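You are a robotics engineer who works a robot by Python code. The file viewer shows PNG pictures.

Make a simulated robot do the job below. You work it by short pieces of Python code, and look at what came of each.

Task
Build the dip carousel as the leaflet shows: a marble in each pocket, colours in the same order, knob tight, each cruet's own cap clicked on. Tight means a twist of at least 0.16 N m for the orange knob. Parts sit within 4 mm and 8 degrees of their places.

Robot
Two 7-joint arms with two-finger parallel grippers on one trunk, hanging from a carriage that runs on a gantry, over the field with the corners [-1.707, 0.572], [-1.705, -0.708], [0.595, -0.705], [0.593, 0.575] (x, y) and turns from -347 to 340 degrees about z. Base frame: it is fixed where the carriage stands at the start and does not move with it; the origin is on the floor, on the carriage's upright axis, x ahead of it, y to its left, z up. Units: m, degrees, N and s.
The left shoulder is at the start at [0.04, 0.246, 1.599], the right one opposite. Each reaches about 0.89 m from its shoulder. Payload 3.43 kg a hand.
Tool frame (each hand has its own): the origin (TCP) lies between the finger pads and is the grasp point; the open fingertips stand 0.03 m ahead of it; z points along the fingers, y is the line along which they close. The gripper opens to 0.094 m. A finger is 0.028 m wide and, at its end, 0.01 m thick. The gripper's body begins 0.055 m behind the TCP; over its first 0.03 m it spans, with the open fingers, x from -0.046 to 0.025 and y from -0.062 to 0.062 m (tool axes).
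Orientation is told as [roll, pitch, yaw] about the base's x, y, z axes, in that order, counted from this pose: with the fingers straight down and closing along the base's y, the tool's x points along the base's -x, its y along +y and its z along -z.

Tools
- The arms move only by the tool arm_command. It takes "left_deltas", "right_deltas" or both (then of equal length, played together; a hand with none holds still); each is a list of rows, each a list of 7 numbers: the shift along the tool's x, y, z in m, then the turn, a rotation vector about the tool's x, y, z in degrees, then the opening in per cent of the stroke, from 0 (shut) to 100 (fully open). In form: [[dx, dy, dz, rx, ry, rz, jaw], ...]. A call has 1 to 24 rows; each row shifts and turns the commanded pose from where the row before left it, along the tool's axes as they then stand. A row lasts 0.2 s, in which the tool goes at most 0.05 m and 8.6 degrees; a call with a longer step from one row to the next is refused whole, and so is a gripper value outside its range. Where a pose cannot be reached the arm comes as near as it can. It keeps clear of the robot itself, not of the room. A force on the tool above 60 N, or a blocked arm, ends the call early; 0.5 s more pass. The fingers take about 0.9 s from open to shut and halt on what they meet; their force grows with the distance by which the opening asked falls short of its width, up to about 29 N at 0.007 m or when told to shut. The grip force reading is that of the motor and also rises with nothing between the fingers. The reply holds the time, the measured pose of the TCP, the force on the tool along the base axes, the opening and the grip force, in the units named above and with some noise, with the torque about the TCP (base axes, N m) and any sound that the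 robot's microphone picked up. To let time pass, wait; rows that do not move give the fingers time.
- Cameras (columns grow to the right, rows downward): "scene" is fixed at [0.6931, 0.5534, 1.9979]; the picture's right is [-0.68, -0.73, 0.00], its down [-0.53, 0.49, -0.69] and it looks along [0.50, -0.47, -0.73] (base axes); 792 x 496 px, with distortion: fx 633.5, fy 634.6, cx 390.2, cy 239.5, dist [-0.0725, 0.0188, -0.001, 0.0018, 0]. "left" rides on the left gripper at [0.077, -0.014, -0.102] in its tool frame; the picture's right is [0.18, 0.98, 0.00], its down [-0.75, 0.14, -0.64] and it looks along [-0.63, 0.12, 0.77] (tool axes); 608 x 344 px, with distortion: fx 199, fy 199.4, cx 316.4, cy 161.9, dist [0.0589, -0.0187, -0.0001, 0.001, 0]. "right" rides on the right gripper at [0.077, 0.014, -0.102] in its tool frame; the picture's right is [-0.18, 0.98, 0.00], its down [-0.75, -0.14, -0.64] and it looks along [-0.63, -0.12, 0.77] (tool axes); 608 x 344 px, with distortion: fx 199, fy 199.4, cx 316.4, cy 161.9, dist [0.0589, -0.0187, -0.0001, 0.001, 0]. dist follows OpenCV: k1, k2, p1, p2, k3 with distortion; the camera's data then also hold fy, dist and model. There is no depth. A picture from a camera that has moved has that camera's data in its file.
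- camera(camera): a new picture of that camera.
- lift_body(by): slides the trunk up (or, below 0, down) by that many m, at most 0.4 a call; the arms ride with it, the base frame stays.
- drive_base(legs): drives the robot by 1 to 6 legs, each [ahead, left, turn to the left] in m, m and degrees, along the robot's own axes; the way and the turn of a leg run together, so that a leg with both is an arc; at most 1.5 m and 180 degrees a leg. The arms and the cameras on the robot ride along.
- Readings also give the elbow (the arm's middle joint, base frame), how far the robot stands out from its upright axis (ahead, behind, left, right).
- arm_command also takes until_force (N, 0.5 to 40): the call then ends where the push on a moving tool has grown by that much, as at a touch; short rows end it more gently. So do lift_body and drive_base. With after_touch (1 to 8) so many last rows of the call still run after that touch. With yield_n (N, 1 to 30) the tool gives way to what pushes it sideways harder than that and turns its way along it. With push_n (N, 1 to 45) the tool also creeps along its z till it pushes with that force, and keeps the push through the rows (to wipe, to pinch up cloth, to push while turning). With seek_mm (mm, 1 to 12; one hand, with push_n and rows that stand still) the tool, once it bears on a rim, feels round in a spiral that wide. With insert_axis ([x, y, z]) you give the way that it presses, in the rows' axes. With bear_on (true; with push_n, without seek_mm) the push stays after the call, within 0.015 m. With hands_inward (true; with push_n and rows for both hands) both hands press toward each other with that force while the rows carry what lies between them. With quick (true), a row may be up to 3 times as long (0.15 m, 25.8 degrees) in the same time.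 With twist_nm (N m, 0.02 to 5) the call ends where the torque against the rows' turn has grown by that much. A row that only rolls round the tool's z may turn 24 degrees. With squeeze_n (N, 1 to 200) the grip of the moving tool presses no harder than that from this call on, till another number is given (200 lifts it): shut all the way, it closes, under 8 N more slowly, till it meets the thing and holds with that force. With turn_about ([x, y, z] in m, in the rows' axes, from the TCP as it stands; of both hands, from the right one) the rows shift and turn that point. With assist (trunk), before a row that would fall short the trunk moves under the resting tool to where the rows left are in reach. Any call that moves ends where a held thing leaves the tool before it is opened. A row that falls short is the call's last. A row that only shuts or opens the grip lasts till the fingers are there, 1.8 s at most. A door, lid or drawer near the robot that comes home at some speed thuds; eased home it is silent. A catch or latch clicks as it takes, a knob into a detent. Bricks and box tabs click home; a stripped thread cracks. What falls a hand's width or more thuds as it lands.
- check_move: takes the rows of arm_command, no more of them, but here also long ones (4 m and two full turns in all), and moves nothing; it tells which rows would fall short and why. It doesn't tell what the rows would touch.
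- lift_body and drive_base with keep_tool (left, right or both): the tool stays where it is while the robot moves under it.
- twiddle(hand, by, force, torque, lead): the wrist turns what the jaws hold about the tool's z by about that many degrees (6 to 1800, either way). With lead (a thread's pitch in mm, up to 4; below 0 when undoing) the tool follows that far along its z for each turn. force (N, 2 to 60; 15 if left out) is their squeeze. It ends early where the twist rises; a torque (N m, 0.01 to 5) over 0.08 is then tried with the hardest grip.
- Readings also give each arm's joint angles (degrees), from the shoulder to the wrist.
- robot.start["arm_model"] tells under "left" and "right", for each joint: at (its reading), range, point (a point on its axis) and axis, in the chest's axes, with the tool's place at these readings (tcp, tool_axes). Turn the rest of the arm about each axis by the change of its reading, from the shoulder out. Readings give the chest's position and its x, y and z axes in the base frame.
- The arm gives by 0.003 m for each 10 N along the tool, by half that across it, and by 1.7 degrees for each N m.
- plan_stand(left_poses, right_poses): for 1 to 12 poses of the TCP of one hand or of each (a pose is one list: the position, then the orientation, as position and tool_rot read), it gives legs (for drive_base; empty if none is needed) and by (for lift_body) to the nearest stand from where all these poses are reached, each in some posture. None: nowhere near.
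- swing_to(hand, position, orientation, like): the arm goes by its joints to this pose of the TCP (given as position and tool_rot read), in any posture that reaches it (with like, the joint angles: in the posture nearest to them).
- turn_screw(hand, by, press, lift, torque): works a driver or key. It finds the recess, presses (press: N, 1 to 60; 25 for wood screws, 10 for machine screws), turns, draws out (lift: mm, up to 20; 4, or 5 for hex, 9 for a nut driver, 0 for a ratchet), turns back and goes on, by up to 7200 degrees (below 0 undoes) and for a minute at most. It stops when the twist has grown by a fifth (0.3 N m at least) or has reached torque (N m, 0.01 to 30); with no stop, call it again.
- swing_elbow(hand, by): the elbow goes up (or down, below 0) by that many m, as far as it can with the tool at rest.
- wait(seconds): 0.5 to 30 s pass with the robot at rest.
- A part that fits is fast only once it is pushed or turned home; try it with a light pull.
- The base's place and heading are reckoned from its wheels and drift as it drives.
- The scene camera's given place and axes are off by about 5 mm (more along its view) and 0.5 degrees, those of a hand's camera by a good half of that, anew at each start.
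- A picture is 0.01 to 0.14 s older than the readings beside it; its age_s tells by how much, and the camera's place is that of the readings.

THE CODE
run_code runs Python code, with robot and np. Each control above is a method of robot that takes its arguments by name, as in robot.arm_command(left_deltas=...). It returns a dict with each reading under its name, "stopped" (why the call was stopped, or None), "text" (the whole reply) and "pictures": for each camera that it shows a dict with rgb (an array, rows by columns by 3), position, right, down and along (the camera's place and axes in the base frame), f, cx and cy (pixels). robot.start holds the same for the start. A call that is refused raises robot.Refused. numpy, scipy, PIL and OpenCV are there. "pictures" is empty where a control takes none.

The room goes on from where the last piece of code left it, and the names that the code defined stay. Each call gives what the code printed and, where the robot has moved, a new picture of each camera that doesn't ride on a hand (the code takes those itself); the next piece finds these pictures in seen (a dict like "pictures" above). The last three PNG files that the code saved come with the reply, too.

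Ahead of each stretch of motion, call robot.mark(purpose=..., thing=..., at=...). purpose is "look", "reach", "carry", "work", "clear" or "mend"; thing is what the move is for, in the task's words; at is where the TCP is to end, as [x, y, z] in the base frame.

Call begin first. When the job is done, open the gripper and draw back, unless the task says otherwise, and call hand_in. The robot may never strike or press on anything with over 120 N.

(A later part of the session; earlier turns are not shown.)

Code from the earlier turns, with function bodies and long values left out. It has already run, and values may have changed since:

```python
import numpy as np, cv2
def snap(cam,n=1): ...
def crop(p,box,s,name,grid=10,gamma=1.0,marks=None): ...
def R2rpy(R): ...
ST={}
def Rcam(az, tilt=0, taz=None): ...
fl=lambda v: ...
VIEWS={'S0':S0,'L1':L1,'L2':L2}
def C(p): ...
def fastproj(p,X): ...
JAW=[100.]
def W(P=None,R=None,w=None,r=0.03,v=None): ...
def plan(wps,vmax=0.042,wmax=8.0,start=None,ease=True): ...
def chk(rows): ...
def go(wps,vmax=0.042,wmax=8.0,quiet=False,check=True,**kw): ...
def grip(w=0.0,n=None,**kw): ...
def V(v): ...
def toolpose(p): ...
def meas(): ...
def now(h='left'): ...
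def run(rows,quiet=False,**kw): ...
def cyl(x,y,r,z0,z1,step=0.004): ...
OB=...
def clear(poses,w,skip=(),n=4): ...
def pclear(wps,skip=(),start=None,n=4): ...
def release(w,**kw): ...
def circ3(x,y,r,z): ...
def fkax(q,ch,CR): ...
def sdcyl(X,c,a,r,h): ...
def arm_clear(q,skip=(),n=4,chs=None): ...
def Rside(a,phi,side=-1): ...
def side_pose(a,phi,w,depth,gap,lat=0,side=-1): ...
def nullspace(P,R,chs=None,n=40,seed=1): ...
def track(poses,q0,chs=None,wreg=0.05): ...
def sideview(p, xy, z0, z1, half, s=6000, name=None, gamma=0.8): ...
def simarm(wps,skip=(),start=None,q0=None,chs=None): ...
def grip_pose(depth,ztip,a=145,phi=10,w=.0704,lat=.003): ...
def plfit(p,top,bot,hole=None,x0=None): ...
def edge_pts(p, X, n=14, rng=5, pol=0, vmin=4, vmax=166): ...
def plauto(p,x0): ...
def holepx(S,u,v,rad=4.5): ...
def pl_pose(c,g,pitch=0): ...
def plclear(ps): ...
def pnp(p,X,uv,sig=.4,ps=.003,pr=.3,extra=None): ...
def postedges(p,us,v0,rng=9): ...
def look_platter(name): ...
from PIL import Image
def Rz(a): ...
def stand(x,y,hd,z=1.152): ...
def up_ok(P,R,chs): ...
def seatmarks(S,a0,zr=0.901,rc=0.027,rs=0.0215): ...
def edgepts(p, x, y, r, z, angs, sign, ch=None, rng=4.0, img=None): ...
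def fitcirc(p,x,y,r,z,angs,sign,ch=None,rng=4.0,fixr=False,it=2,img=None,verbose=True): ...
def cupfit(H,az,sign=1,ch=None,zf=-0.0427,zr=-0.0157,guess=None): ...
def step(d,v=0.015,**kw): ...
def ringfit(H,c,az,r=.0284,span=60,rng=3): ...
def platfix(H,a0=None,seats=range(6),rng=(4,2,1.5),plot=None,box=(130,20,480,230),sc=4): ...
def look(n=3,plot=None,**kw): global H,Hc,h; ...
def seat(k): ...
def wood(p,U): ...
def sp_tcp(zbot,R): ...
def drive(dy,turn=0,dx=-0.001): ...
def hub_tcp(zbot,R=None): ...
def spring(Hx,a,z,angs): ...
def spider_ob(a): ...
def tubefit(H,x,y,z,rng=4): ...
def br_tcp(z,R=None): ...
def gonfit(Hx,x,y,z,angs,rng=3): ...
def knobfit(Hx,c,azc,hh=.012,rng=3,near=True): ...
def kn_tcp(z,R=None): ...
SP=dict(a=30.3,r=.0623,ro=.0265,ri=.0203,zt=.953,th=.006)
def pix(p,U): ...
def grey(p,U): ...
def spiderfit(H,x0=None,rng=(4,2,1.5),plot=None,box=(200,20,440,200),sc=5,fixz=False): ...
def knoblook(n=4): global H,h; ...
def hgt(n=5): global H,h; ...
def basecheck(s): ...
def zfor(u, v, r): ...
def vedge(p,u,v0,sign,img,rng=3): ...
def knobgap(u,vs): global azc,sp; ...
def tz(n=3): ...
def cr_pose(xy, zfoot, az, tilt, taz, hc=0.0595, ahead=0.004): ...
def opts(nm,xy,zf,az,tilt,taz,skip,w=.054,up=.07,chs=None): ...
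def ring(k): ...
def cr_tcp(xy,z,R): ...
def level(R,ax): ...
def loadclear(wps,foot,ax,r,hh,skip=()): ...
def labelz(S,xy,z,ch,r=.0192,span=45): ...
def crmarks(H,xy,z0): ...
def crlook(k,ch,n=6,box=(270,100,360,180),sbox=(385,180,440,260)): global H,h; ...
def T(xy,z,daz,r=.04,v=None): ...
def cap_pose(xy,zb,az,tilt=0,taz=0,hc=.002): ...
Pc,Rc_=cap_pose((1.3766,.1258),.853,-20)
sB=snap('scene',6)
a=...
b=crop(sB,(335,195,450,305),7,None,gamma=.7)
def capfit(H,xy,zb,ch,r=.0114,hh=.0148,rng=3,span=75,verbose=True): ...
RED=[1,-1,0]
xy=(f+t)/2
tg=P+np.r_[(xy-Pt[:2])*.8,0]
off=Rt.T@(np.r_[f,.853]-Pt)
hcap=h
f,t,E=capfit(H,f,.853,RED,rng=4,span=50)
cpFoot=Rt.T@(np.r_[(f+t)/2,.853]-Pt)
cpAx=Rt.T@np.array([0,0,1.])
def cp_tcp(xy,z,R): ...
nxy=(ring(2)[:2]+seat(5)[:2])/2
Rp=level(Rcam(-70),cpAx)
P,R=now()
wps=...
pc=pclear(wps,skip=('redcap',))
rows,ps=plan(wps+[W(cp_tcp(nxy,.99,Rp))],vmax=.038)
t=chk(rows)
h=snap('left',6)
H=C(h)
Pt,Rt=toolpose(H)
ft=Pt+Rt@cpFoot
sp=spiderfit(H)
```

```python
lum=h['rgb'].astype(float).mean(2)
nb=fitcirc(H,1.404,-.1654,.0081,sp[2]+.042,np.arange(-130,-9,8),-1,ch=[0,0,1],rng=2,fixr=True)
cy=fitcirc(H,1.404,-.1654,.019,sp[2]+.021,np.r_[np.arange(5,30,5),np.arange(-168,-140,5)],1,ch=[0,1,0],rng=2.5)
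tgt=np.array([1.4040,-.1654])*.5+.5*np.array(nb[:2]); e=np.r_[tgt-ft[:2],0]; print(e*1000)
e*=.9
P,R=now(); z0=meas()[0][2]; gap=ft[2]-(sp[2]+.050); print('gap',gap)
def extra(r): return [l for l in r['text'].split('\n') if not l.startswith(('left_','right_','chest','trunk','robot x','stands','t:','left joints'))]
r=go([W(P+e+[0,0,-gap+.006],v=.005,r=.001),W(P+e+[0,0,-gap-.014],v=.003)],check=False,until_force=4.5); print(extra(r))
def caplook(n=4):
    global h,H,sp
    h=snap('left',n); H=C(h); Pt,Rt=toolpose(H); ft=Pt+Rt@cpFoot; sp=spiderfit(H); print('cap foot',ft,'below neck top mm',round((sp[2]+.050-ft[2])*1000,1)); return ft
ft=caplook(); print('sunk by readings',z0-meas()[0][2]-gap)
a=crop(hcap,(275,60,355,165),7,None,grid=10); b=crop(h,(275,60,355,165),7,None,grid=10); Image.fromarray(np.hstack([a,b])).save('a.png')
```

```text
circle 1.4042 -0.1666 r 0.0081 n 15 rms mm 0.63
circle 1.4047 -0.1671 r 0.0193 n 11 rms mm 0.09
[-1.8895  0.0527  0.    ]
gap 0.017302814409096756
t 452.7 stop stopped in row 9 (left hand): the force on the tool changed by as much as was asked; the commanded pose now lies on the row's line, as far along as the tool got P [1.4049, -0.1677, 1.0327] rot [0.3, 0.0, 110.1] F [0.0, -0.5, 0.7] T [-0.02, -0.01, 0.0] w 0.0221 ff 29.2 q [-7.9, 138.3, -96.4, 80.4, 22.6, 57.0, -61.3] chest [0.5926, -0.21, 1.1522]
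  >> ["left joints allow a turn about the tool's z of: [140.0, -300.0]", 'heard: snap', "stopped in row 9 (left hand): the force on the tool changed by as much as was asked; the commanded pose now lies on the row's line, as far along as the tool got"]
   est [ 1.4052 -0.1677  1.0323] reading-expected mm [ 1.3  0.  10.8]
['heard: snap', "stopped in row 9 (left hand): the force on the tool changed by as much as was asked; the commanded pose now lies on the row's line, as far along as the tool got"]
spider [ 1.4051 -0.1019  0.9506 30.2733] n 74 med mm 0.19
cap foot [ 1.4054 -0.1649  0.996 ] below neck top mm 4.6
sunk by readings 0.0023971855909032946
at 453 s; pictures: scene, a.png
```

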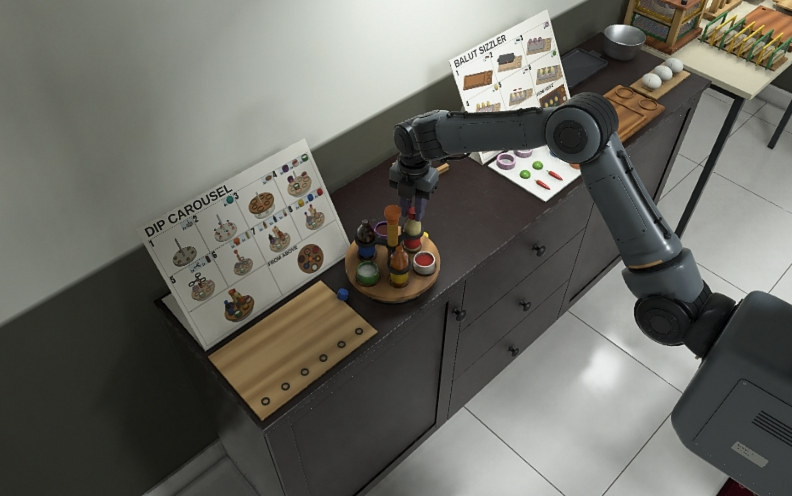

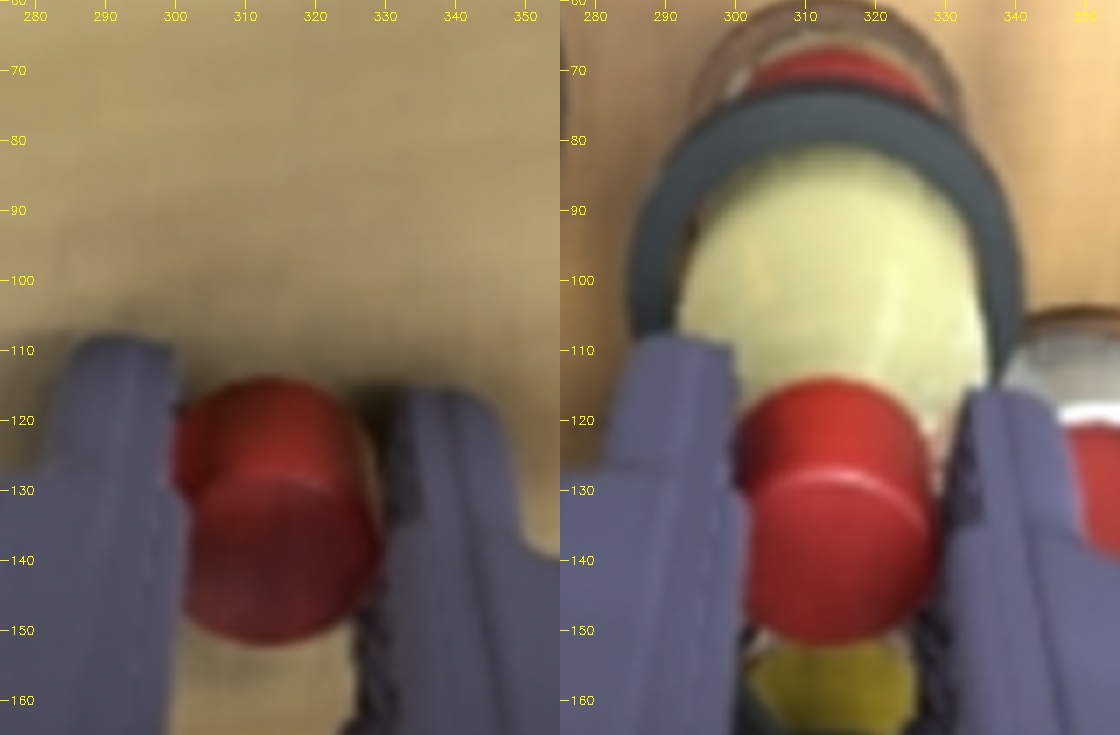

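```python
robot.mark(purpose='work',thing='red cap',at=fl(now()[0]))
def vrows(ds,still=0):
    R=meas()[1]; return [fl(np.r_[R.T@[0,0,d],0,0,0,JAW[0]]) for d in ds]+[[0,0,0,0,0,0,JAW[0]]]*still
zs0=meas()[0][2]; h0=h
r=run(vrows([-.001]*5),until_force=10); print(extra(r),'sank',zs0-meas()[0][2])
zs1=meas()[0][2]
r=run(vrows([.002,.002],4)); print(extra(r),'mean force',r.get('left_mean force'),'rose',meas()[0][2]-zs1)
ft=caplook()
a=crop(h0,(275,55,355,165),7,None,grid=10); b=crop(h,(275,55,355,165),7,None,grid=10); Image.fromarray(np.hstack([a,b])).save('a.png')
```

```text
t 454.4 stop stopped in row 5 (left hand): the force on the tool changed by as much as was asked; the commanded pose now lies on the row's line, as far along as the tool got P [1.4049, -0.1673, 1.0327] rot [0.3, 0.1, 110.0] F [0.7, -0.3, 4.0] T [-0.02, -0.01, -0.01] w 0.0221 ff 29.3 q [-7.8, 138.3, -96.5, 80.5, 22.6, 56.9, -61.4] chest [0.5928, -0.2101, 1.1522]
  >> ["left joints allow a turn about the tool's z of: [140.0, -300.0]", "stopped in row 5 (left hand): the force on the tool changed by as much as was asked; the commanded pose now lies on the row's line, as far along as the tool got"]
   est [ 1.4052 -0.1673  1.0323] reading-expected mm [0.  0.4 5. ]
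["stopped in row 5 (left hand): the force on the tool changed by as much as was asked; the commanded pose now lies on the row's line, as far along as the tool got"] sank 0.0
t 455.7 stop None P [1.4035, -0.167, 1.034] rot [0.3, 0.0, 110.1] F [0.1, 0.4, -2.4] T [0.04, 0.02, -0.02] w 0.0221 ff 28.8 q [-7.8, 138.6, -96.5, 80.5, 22.6, 57.3, -61.3] chest [0.5924, -0.2099, 1.1523]
  >> ["left joints allow a turn about the tool's z of: [140.0, -300.0]"]
   est [ 1.4048 -0.1672  1.0355] reading-expected mm [-1.4  0.3 -2.7]
[] mean force [0.27, 0.12, -1.28] rose 0.0013000000000000789
spider [ 1.4035 -0.1027  0.9511 30.4123] n 79 med mm 0.17
cap foot [ 1.4033 -0.1653  0.9995] below neck top mm 1.7
at 456 s; pictures: scene, a.png
```

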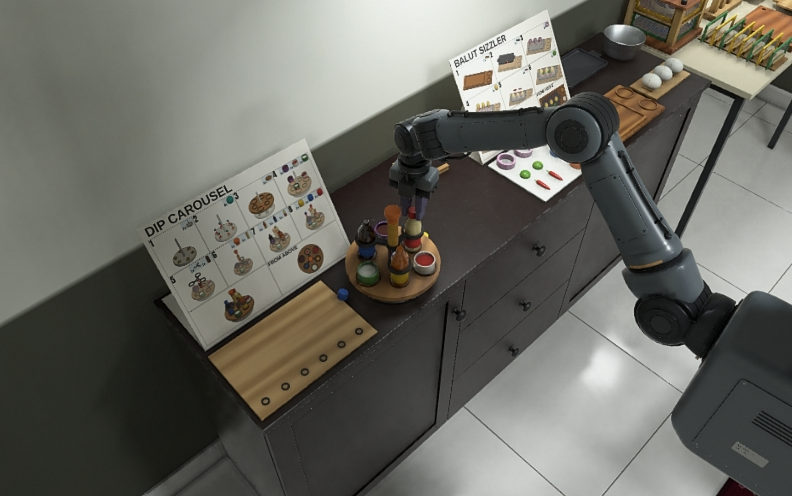

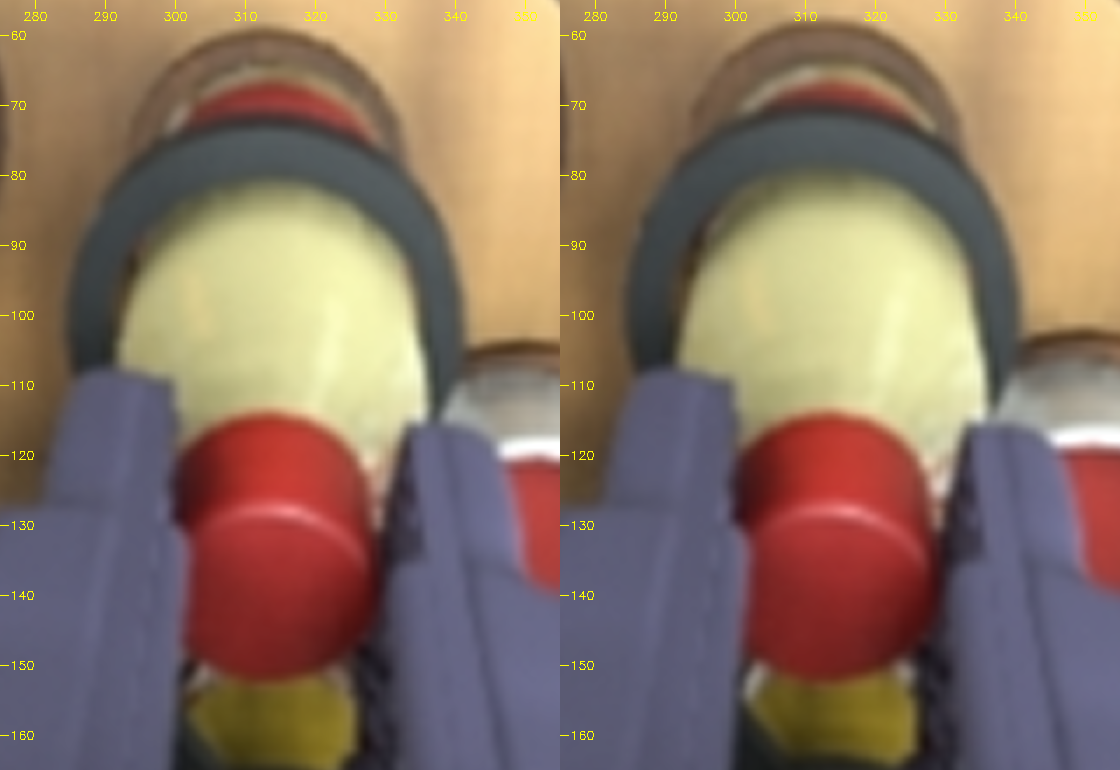

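```python
r=run(vrows([-.002,-.0015,-.001]),until_force=4.5); print('z vs seated',meas()[0][2]-zs1)
OB['redcap']=cyl(*nxy,.0115,.996,1.012)
Pc,Rc_=cap_pose((1.4335,-.234),.847,-77,11,-77,hc=.0015)
P,R=now(); ux=np.array([np.cos(np.radians(-72)),np.sin(np.radians(-72)),0])
wps=[W(P+ux*.045+[0,0,.004],Rcam(-73,4,-75),w=.04,r=.02),W(Pc+ux*.012+[0,0,.085],Rc_,.042,r=.03),W(Pc+[0,0,.03]+ux*.002,v=.024)]
JAW0=JAW[0]; JAW[0]=.038/.00094
pc=pclear(wps+[W(Pc)],n=8); print(pc); tr=simarm(wps+[W(Pc)]); rows,ps=plan(wps+[W(Pc)]); t=chk(rows); print(len(rows),t); JAW[0]=JAW0
```

```text
t 456.7 stop None P [1.4031, -0.1673, 1.0316] rot [0.3, 0.0, 110.1] F [-0.1, 0.1, 1.0] T [-0.01, 0.01, 0.02] w 0.0221 ff 28.4 q [-8.0, 138.4, -96.3, 80.7, 22.5, 56.9, -61.4] chest [0.5927, -0.2099, 1.1523]
  >> ["left joints allow a turn about the tool's z of: [140.0, -300.0]"]
   est [ 1.4044 -0.1672  1.0311] reading-expected mm [-1.4 -0.1  0.2]
z vs seated -0.0010999999999998789
[(0.0065, 'redcap', 'tip', 0), (0.0087, 'yelcap', 'tip', 16), (0.0105, 'cr_red', 'tip', 0), (0.0134, 'platter', 'tip', 13), (0.0172, 'spider', 'body', 16), (0.0312, 'base', 'tip', 16), (0.0322, 'knob', 'finger', 0), (0.036, 'purple', 'body', 16)]
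arm (0.0647, 'redcap', 'j6', 9) max err 0.0 end q [-37. 124. -71.  69.  16.  51. -60.]
7 every row is in reach
at 457 s; pictures: scene
```

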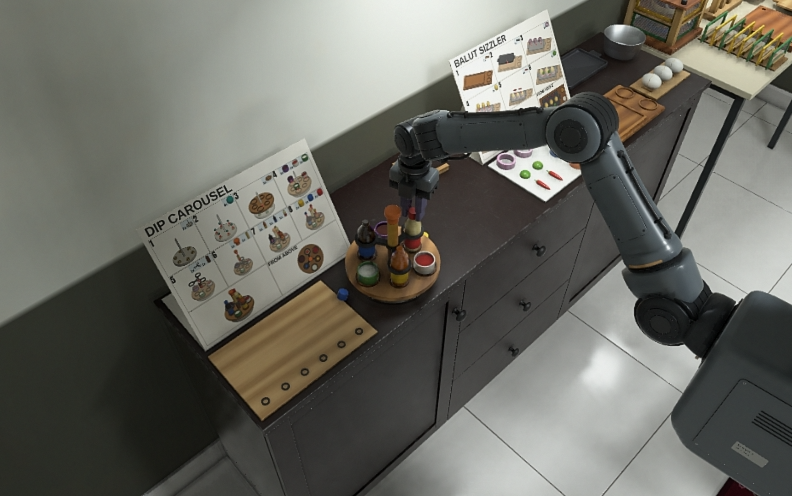

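```python
robot.mark(purpose='clear',thing='red cap',at=fl(wps[0]['P']))
r=release(.038,quiet=True)
robot.mark(purpose='reach',thing='yellow cap',at=fl(Pc))
r=go(wps,vmax=.036)
h=snap('left',5); VIEWS['L44']=h; H=C(h); Pt,Rt=toolpose(H); print(Pt)
YEL=[.5,.5,-1]
f,t,E=capfit(H,(1.4335,-.234),.847,YEL,r=.011,rng=4)
crop(h,(200,50,430,200),6,'a.png',grid=20,marks=E)
```

```text
t 459.8 stop None P [1.4348, -0.2411, 0.9132] rot [0.1, -11.3, 102.7] F [0.4, -0.1, 0.4] T [-0.01, -0.01, 0.02] w 0.0421 ff 0.1 q [-33.6, 126.4, -74.0, 70.4, 16.4, 53.7, -60.4] chest [0.5925, -0.21, 1.1523]
  >> ["left joints allow a turn about the tool's z of: [150.0, -300.0]"]
   est [ 1.4354 -0.2416  0.9126] reading-expected mm [-0.4  0.8  0.2]
[ 1.4356 -0.2411  0.9122]
cap foot [ 1.4332 -0.2358] top [ 1.4323 -0.2334]
at 460 s; pictures: scene, a.png
```

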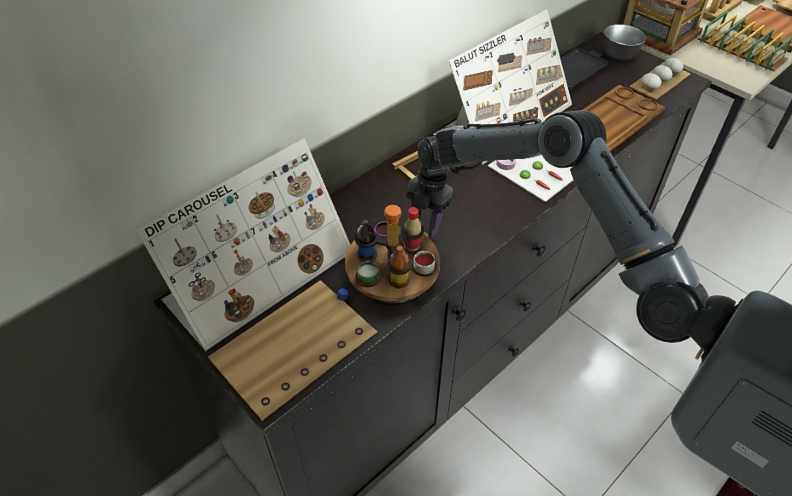

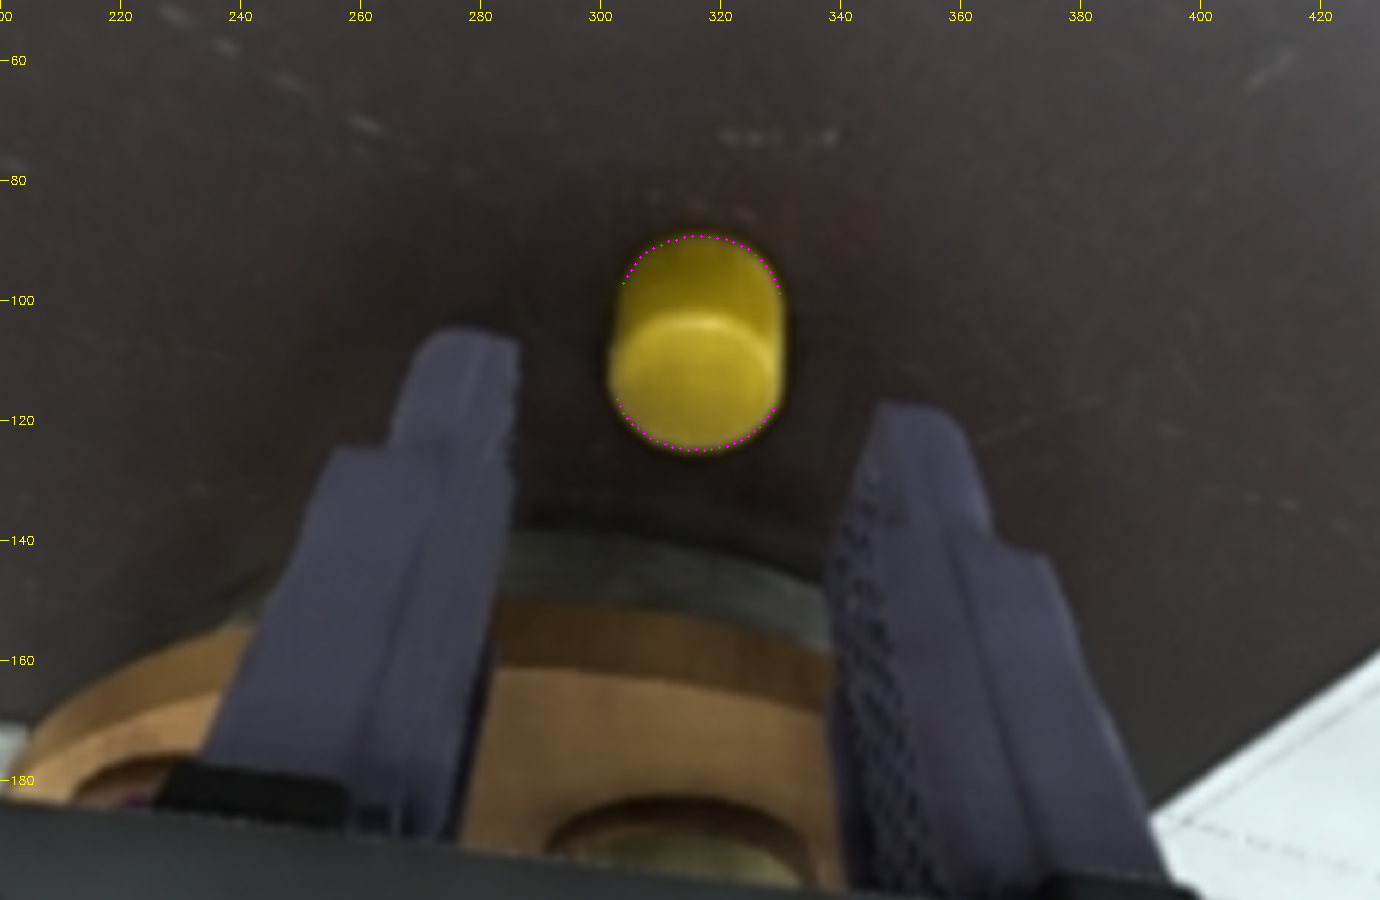

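```python
xy=(f+t)/2; Pc,Rc_=cap_pose(xy,.847,-77,11,-77,hc=.0015)
P,R=now(); tg=P+(Pc-Pt)*[.9,.9,0]; tg[2]=P[2]+(Pc[2]+.0003-meas()[0][2])
r=go([W(tg,Rc_,v=.014)])
h=snap('left',3); H=C(h); Pt,Rt=toolpose(H); f,t,E=capfit(H,xy,.847,YEL,r=.0113,hh=.016,rng=5); off=Rt.T@(np.r_[(f+t)/2,.855]-Pt); print('middle in tool',(off*1000).round(1))
assert np.abs(off[:2]).max()<.005
r=grip(0,200,quiet=True); print(ST['left_gripper_width'],ST['left_finger_force'],meas()[0],R2rpy(meas()[1])); zpick=meas()[0][2]
h=snap('left',5); hcap=h; H=C(h); Pt,Rt=toolpose(H); f,t,E=capfit(H,(f+t)/2,.847,YEL,r=.0113,hh=.016,rng=4,span=50)
cpFoot=Rt.T@(np.r_[(f+t)/2,.847]-Pt); cpAx=Rt.T@np.array([0,0,1.]); print(Pt,'foot in tool',(cpFoot*1000).round(1))
crop(h,(275,85,355,165),8,'a.png',grid=10,marks=E)
nxy=(ring(1)[:2]+seat(3)[:2])/2; P,R=now(); R0l=level(R,cpAx)
def Tc(xy,z,daz,r=.04,v=None): R_=Rz(daz)@R0l; return W(cp_tcp(xy,z,R_),R_,r=r,v=v)
f0=P+R@cpFoot
for daz in(-25,-60):
    wps=[Tc(f0[:2]+[.001,-.006],.905,0,r=.02),Tc((1.385,-.235),1.0,daz*.5,r=.05),Tc((1.34,-.15),1.04,daz,r=.04),Tc(nxy,1.04,daz,r=.012),Tc(nxy,1.019,daz,v=.014)]
    print(pclear(wps,skip=('yelcap',),n=5),loadclear(wps,cpFoot,cpAx,.0115,.016,skip=('yelcap',))); tr=simarm(wps,skip=('yelcap',))
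    rows,ps=plan(wps+[Tc(nxy,.99,daz)],vmax=.036); print(len(rows),chk(rows))
```

```text
t 460.9 stop None P [1.4335, -0.2406, 0.8838] rot [0.1, -11.3, 102.7] F [-1.0, 0.0, 1.0] T [0.0, 0.0, -0.01] w 0.0416 ff 0.1 q [-36.8, 123.8, -70.6, 69.8, 15.3, 51.2, -60.4] chest [0.5925, -0.2099, 1.1523]
  >> ["left joints allow a turn about the tool's z of: [140.0, -300.0]"]
   est [ 1.434  -0.241   0.8827] reading-expected mm [-0.3  0.5  1.1]
cap foot [ 1.4329 -0.2334] top [ 1.4325 -0.232 ]
middle in tool [-2.4 -0.4 28.2]
0.022 29.0 [ 1.4335 -0.2406  0.8838] [  0.1 -11.3 102.7]
cap foot [ 1.4326 -0.2334] top [ 1.4317 -0.2318]
[ 1.4341 -0.2404  0.8823] foot in tool [-0.9  0.1 36.1]
[(0.0125, 'platter', 'finger', 0), (0.0144, 'cr_yel', 'tip', 30), (0.0187, 'spider', 'body', 0), (0.0252, 'knob', 'finger', 30), (0.026, 'redcap', 'tip', 16)] ([(0.012, 'cr_yel', 43), (0.012, 'platter', 2), (0.028, 'redcap', 25), (0.0284, 'knob', 39)], 44)
arm (0.0758, 'redcap', 'j6', 0) max err 0.1 end q [ -36.  137. -117.   89.   60.   39.  -84.]
13 every row is in reach
[(0.0125, 'platter', 'finger', 0), (0.0145, 'cr_yel', 'tip', 30), (0.0187, 'spider', 'body', 0), (0.0238, 'knob', 'tip', 26), (0.0265, 'cr_red', 'body', 0)] ([(0.012, 'cr_yel', 44), (0.012, 'platter', 2), (0.0278, 'redcap', 26), (0.0284, 'knob', 39)], 45)
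arm (0.0758, 'redcap', 'j6', 0) max err 0.1 end q [ -42.  135. -121.   93.   69.   27. -118.]
15 every row is in reach
at 462 s; pictures: scene, a.png
```

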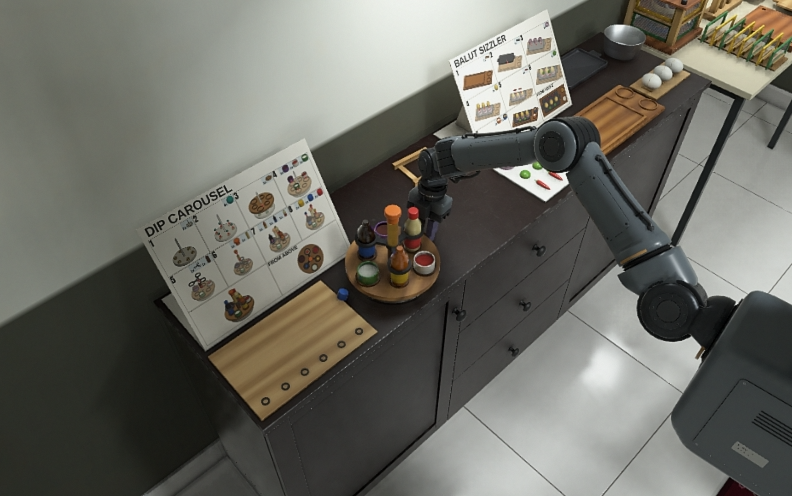

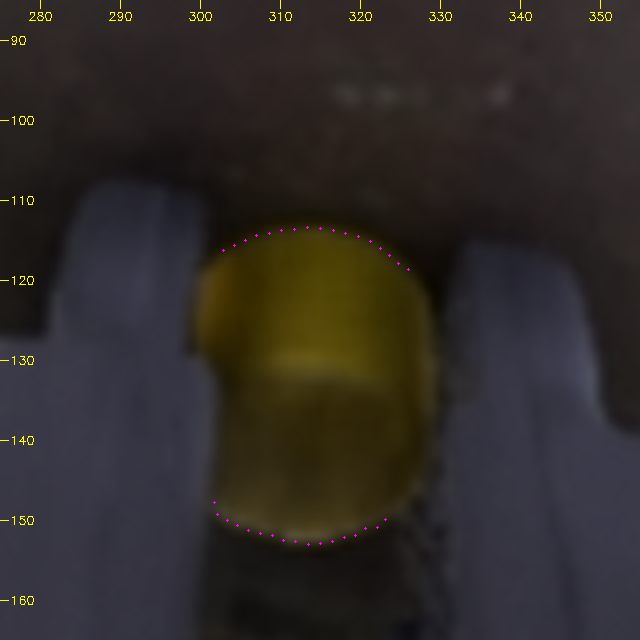

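```python
daz=-25
wps=[Tc(f0[:2]+[.001,-.006],.905,0,r=.02),Tc((1.385,-.235),1.0,daz*.5,r=.05),Tc((1.34,-.15),1.04,daz,r=.04),Tc(nxy,1.04,daz,r=.012),Tc(nxy,1.019,daz,v=.014)]
robot.mark(purpose='carry',thing='yellow cap',at=fl(Tc(nxy,.996,daz)['P']))
r=go(wps,vmax=.036)
h=snap('left',6); H=C(h); Pt,Rt=toolpose(H); ft=Pt+Rt@cpFoot; print('cap foot',ft,'axis',Rt@cpAx)
sp=spiderfit(H); t_=np.radians(sp[3]+120); rc=sp[:2]+SP['r']*np.array([np.cos(t_),np.sin(t_)]); print('ring',rc)
crop(h,(270,50,360,165),9,'a.png',grid=10,marks=fastproj(H,np.vstack([circ3(*rc,.0068,sp[2]+.050)[::40],circ3(*rc,.0078,sp[2]+.042)[::40],circ3(*rc,.0265,sp[2])[::30]])))
```

```text
t 465.2 stop None P [1.3474, -0.0841, 1.0536] rot [-0.2, -11.3, 78.0] F [0.6, -0.1, 0.1] T [-0.02, 0.01, 0.02] w 0.022 ff 28.8 q [-34.9, 137.8, -116.1, 90.2, 57.9, 39.2, -84.3] chest [0.5925, -0.21, 1.1525]
  >> ["left joints allow a turn about the tool's z of: [90.0, -270.0]"]
   est [ 1.3484 -0.0823  1.0539] reading-expected mm [-1.1 -2.5 -1.1]
cap foot [ 1.3495 -0.0749  1.017 ] axis [-0.0044  0.0011  1.    ]
spider [ 1.4047 -0.1024  0.9513 30.3567] n 72 med mm 0.23
ring [ 1.3505 -0.0716]
at 465 s; pictures: scene, a.png
```

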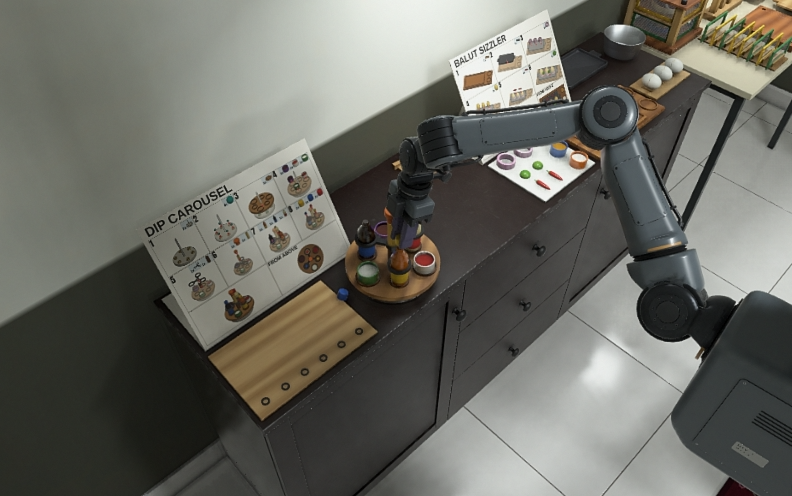

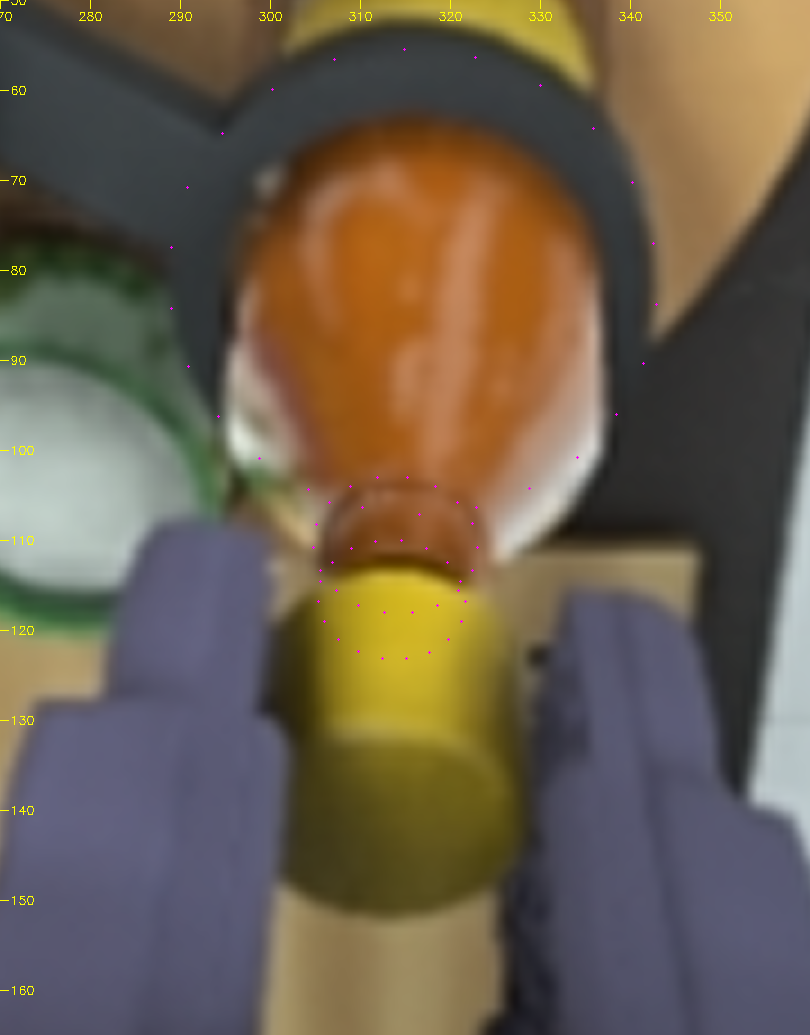

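```python
r=step([.0005,.0028,-.010],v=.004)
h=snap('left',6); H=C(h); Pt,Rt=toolpose(H); ft=Pt+Rt@cpFoot; print('cap foot',ft,'by readings z',.847+meas()[0][2]-zpick)
sp=spiderfit(H); t_=np.radians(sp[3]+120); rc=sp[:2]+SP['r']*np.array([np.cos(t_),np.sin(t_)]); print('ring',rc,'ring-foot',(rc-ft[:2])*1000,'gap',ft[2]-sp[2]-.05)
crop(h,(280,70,350,160),10,'a.png',grid=10,marks=fastproj(H,np.vstack([circ3(*rc,.0078,sp[2]+.042)[::40],circ3(*rc,.019,sp[2]+.021)[::30],circ3(*ft[:2],.0113,ft[2])[::40]])))
```

```text
t 466.4 stop None P [1.3492, -0.0809, 1.0421] rot [-0.2, -11.3, 78.0] F [0.1, 0.1, 0.2] T [-0.02, -0.01, 0.0] w 0.022 ff 29.1 q [-35.3, 136.8, -115.3, 90.3, 57.2, 38.0, -84.8] chest [0.5925, -0.21, 1.1525]
  >> ["left joints allow a turn about the tool's z of: [100.0, -280.0]"]
   est [ 1.3491 -0.0799  1.0433] reading-expected mm [ 0.6 -1.4 -2.2]
cap foot [ 1.3511 -0.0731  1.0065] by readings z 1.0053
spider [ 1.4049 -0.1031  0.9518 30.4668] n 73 med mm 0.22
ring [ 1.3507 -0.0724] ring-foot [-0.3341  0.6859] gap 0.004636997352619063
at 466 s; pictures: scene, a.png
```

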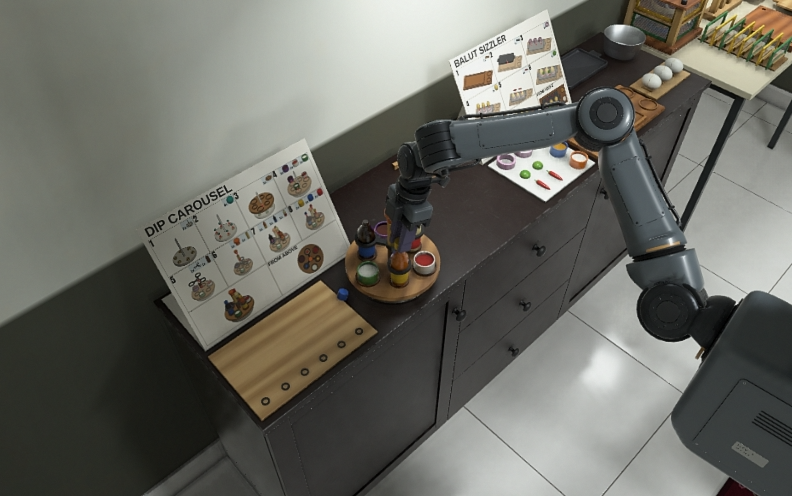

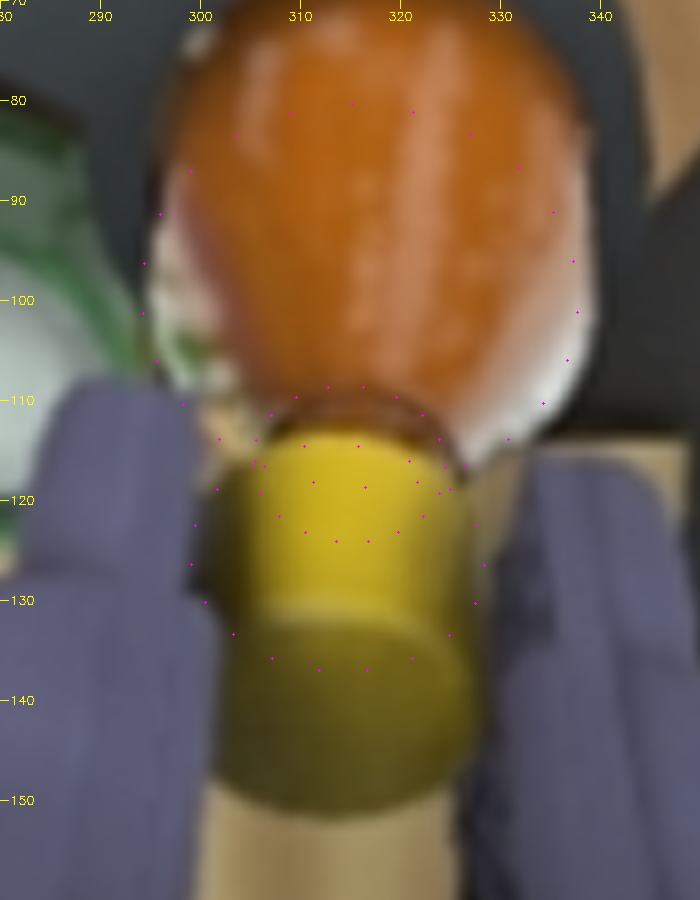

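```python
P,R=now(); e=np.array([-.0004,.0012,0])
r=go([W(P+e+[0,0,-.001],v=.0015,r=.0005),W(P+e+[0,0,-.016],v=.002)],check=False,until_force=8); print(extra(r),'foot z',.847+meas()[0][2]-zpick)
ft=caplook()
a=crop(hcap,(275,55,355,165),7,None,grid=10); b=crop(h,(275,55,355,165),7,None,grid=10); Image.fromarray(np.hstack([a,b])).save('a.png')
```

```text
t 468.9 stop stopped in row 10 (left hand): the force on the tool changed by as much as was asked; the commanded pose now lies on the row's line, as far along as the tool got P [1.3491, -0.0801, 1.0327] rot [-0.1, -11.2, 78.0] F [0.0, -0.2, 0.1] T [-0.05, 0.02, -0.03] w 0.022 ff 28.5 q [-35.9, 136.0, -114.5, 90.9, 56.4, 36.9, -85.4] chest [0.5927, -0.21, 1.1524]
  >> ["left joints allow a turn about the tool's z of: [90.0, -320.0]", 'heard: snap', "stopped in row 10 (left hand): the force on the tool changed by as much as was asked; the commanded pose now lies on the row's line, as far along as the tool got"]
   est [ 1.3494 -0.0801  1.0323] reading-expected mm [ 0.7 -1.4  5. ]
['heard: snap', "stopped in row 10 (left hand): the force on the tool changed by as much as was asked; the commanded pose now lies on the row's line, as far along as the tool got"] foot z 0.9958999999999999
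spider [ 1.4045 -0.1027  0.9519 29.6036] n 72 med mm 0.2
cap foot [ 1.3495 -0.0703  0.9956] below neck top mm 6.3
at 469 s; pictures: scene, a.png
```

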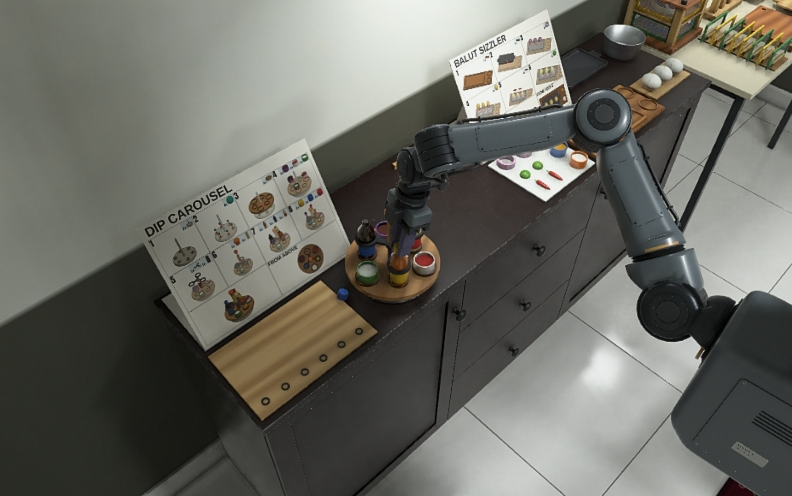

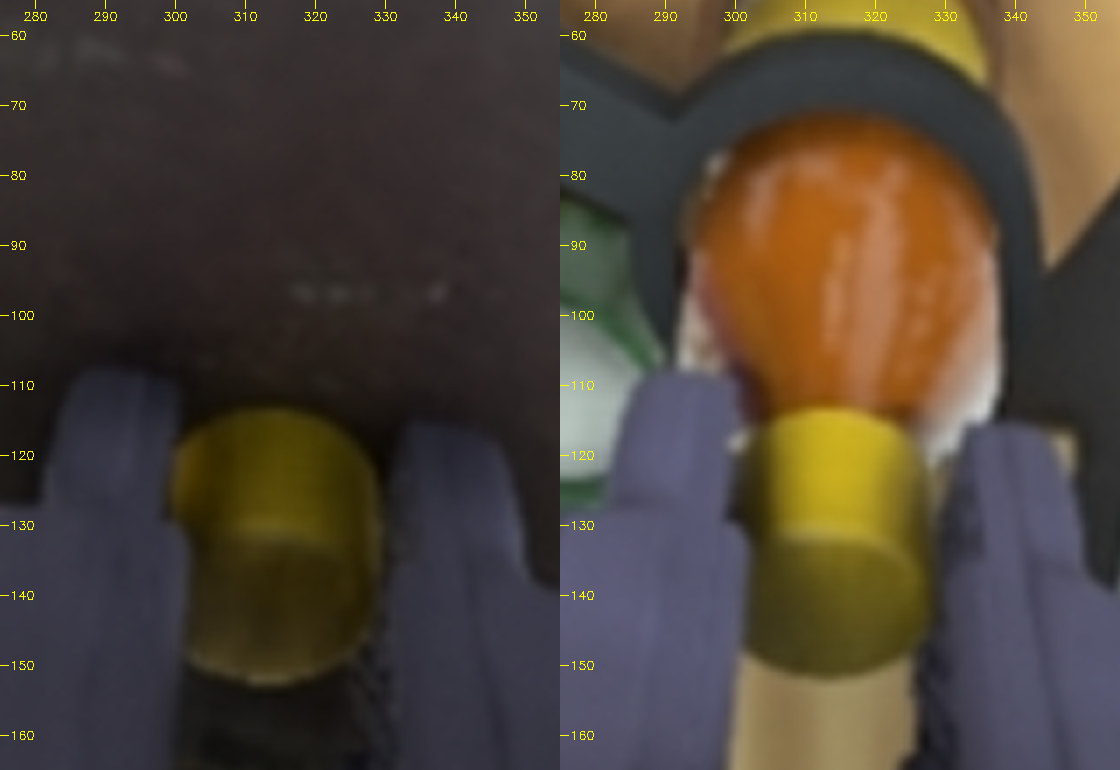

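```python
import inspect
P,R=now()
robot.mark(purpose='work',thing='yellow cap',at=[float(v) for v in P+[0,0,.004]])
r=run(vrows([.002,.002],4)); print(extra(r)); print(r['text'][:900])
h=snap('left',3); crop(h,(200,60,440,260),4,'a.png',grid=20)
```

```text
t 470.1 stop None P [1.3489, -0.0772, 1.0356] rot [-0.2, -11.2, 78.0] F [0.0, 0.0, -1.5] T [-0.01, 0.02, -0.04] w 0.022 ff 29.6 q [-35.5, 136.2, -115.1, 90.7, 56.7, 37.2, -85.4] chest [0.5924, -0.21, 1.1525]
  >> ["left joints allow a turn about the tool's z of: [90.0, -290.0]"]
   est [ 1.3493 -0.0792  1.036 ] reading-expected mm [-0.2  2.9 -1.1]
[]
t: 470.1
left_position: [1.3489, -0.0772, 1.0356]
left_tool_rot: [-0.2, -11.2, 78.0]
left_force: [0.0, 0.0, -1.5]
left_mean force: [0.21, 0.24, -1.7]
left_torque: [-0.01, 0.02, -0.04]
left_gripper_width: 0.022
left_finger_force: 29.6
left_joint angles: [-35.5, 136.2, -115.1, 90.7, 56.7, 37.2, -85.4]
left_elbow: [1.1075, -0.3214, 1.3428]
right_position: [0.4241, -0.9988, 1.1765]
right_tool_rot: [0.2, -42.1, -84.7]
right_force: [-1.1, 0.0, 0.2]
right_mean force: [-0.03, -0.16, 0.49]
right_torque: [-0.04, 0.0, 0.03]
right_gripper_width: 0.094
right_finger_force: 0.1
right_joint angles: [71.6, 0.0, -0.4, 65.3, 1.9, -94.9, -1.2]
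right_elbow: [0.3848, -0.604, 1.0765]
left joints allow a turn about the tool's z of: [90.0, -290.0]
trunk travel left (down, up): [-0.305, 0.476]
robot x, y, heading: [0.5925, -0.2121, -84.1]
stands out: [0.799, 0.095, 0.815, 0.308]
chest position: [0.5924, -0.21, 1.
at 470 s; pictures: scene, a.png
```

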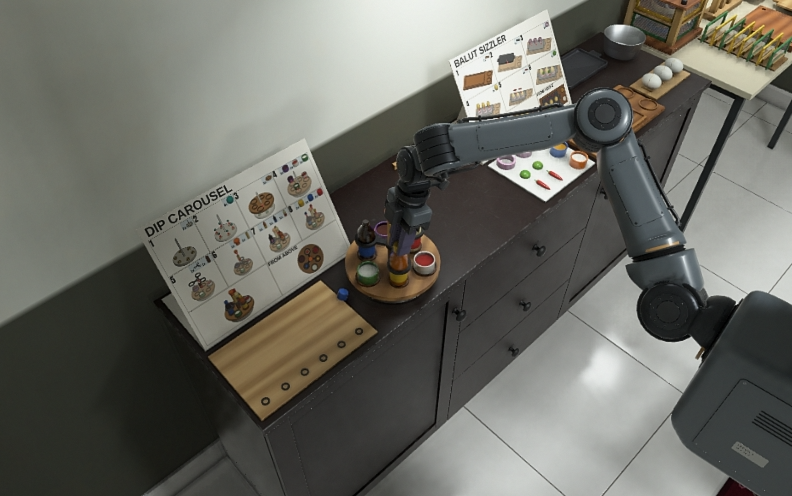

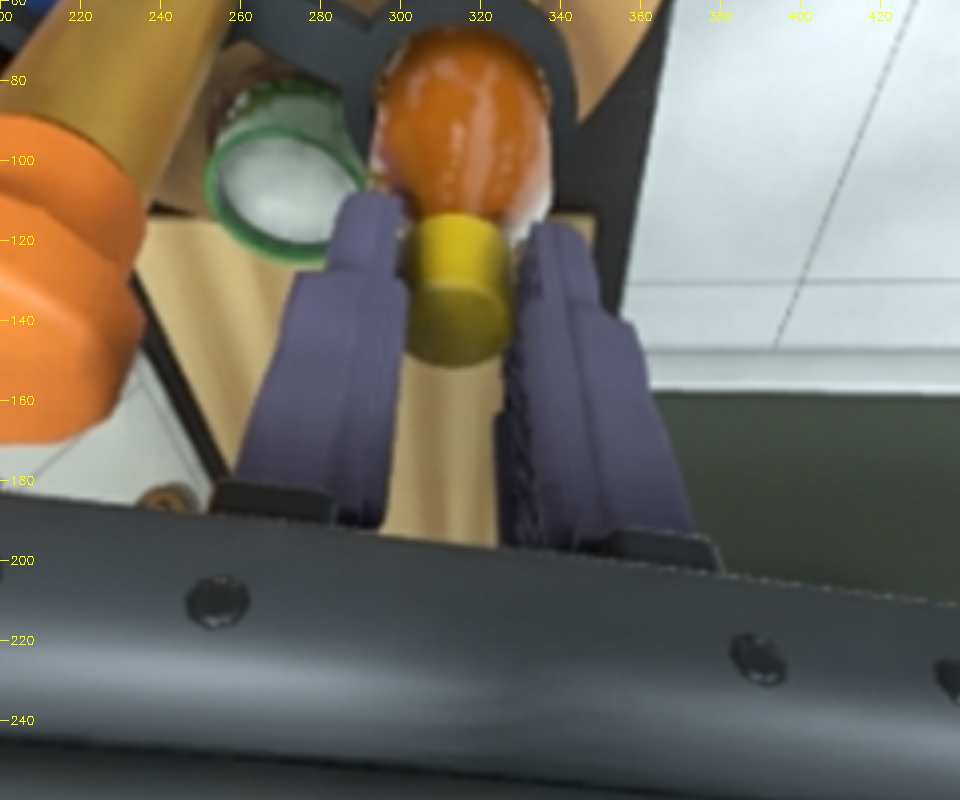

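```python
ft=caplook(4)
t=np.radians(sp[3]+120); rc=sp[:2]+SP['r']*np.array([np.cos(t),np.sin(t)])
print('ring',rc,'cap-ring mm',(ft[:2]-rc)*1000, SP)
```

```text
spider [ 1.4045 -0.1027  0.951  30.1963] n 66 med mm 0.15
cap foot [ 1.3498 -0.069   0.999 ] below neck top mm 2.0
ring [ 1.3505 -0.0718] cap-ring mm [-0.6504  2.7542] {'a': 30.9, 'r': 0.0623, 'ro': 0.0265, 'ri': 0.0203, 'zt': 0.953, 'th': 0.006}
at 470 s; pictures: none, as the robot has not moved
```

```python
Rm=meas()[1]
rows=[fl(np.r_[Rm.T@np.array(d),0,0,0,JAW[0]]) for d in ([0.0003,-.0015,-.0015],[0,0,-.0015],[0,0,-.001])]
r=run(rows,until_force=4.5); print(extra(r))
ft=caplook(4)
t=np.radians(sp[3]+120); rc=sp[:2]+SP['r']*np.array([np.cos(t),np.sin(t)])
print('ring',rc,'cap-ring mm',(ft[:2]-rc)*1000)
```

```text
t 471.1 stop None P [1.3468, -0.0797, 1.0323] rot [-0.2, -11.3, 78.0] F [-0.1, -0.6, -0.7] T [0.0, 0.04, 0.03] w 0.022 ff 29.1 q [-36.2, 136.3, -114.2, 91.3, 56.3, 36.8, -85.4] chest [0.5924, -0.21, 1.1525]
  >> ["left joints allow a turn about the tool's z of: [90.0, -290.0]"]
   est [ 1.3489 -0.0804  1.0319] reading-expected mm [-2.5  1.  -0.1]
[]
spider [ 1.4055 -0.1038  0.9518 30.7974] n 78 med mm 0.22
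cap foot [ 1.3499 -0.0728  0.9956] below neck top mm 6.2
ring [ 1.3511 -0.0734] cap-ring mm [-1.1881  0.5281]
at 471 s; pictures: scene
```

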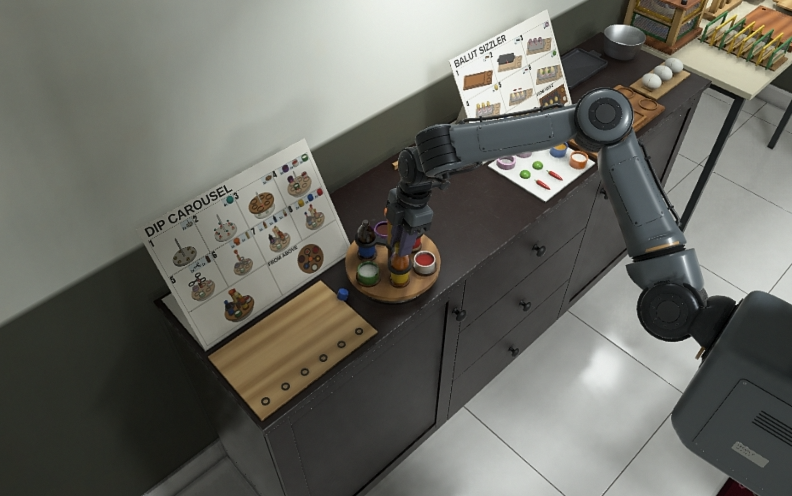

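```python
P,R=now()
robot.mark(purpose='clear',thing='yellow cap',at=[float(v) for v in P+[0,0,.035]])
r=release(.038); print(extra(r))
OB['yelcap']=cyl(1.3505,-.073,.0115,.996,1.012)
for k,X in OB.items(): print(k,X.min(0).round(3),X.max(0).round(3))
h=snap('left',3); crop(h,(160,20,480,260),3,'a.png',grid=20)
s=snap('scene',4); crop(s,(315,205,455,315),7,'b.png',grid=20,gamma=.8)
```

```text
t 472.0 stop None P [1.3468, -0.0796, 1.0323] rot [-0.1, -11.3, 78.0] F [0.4, 0.5, -0.9] T [0.01, -0.03, 0.02] w 0.038 ff 0.1 q [-36.2, 136.3, -114.2, 91.3, 56.2, 36.8, -85.4] chest [0.5925, -0.2099, 1.1525]
  >> ["left joints allow a turn about the tool's z of: [90.0, -290.0]"]
   est [ 1.3483 -0.0802  1.0319] reading-expected mm [-1.8  0.8 -0. ]
[]
post [ 1.399 -0.11   0.87 ] [ 1.41  -0.099  1.039]
base [ 1.314 -0.194  0.847] [ 1.494 -0.014  0.869]
leaf [ 1.52  -0.086  0.845] [1.682 0.34  1.105]
leaf2 [ 1.523 -0.9    0.845] [ 1.68  -0.561  1.105]
leaf2foot [ 1.523 -0.9    0.848] [ 1.72  -0.561  0.848]
cr_blue [ 1.439 -0.092  0.897] [ 1.477 -0.054  1.007]
cr_red [ 1.386 -0.185  0.897] [ 1.424 -0.147  1.007]
cr_yel [ 1.332 -0.092  0.897] [ 1.37  -0.054  1.007]
knob [ 1.386 -0.122  1.024] [ 1.422 -0.086  1.053]
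brown [ 1.392 -0.116  0.897] [ 1.416 -0.092  0.947]
brass [ 1.392 -0.116  0.954] [ 1.416 -0.092  1.024]
purple [ 1.446 -0.166  0.897] [ 1.494 -0.118  0.925]
white [ 1.315 -0.166  0.897] [ 1.363 -0.118  0.925]
green [ 1.38  -0.053  0.897] [ 1.428 -0.005  0.925]
redcap [ 1.393 -0.178  0.996] [ 1.416 -0.155  1.012]
bluecap [1.418 0.013 0.845] [1.442 0.037 0.867]
yelcap [ 1.339 -0.084  0.996] [ 1.362 -0.062  1.012]
spider [ 1.324 -0.193  0.947] [ 1.485 -0.046  0.954]
platter [ 1.294 -0.215  0.885] [1.515 0.006 0.901]
rails [ 1.585 -0.48   0.862] [ 1.675 -0.355  0.862]
at 472 s; pictures: scene, a.png, b.png
```

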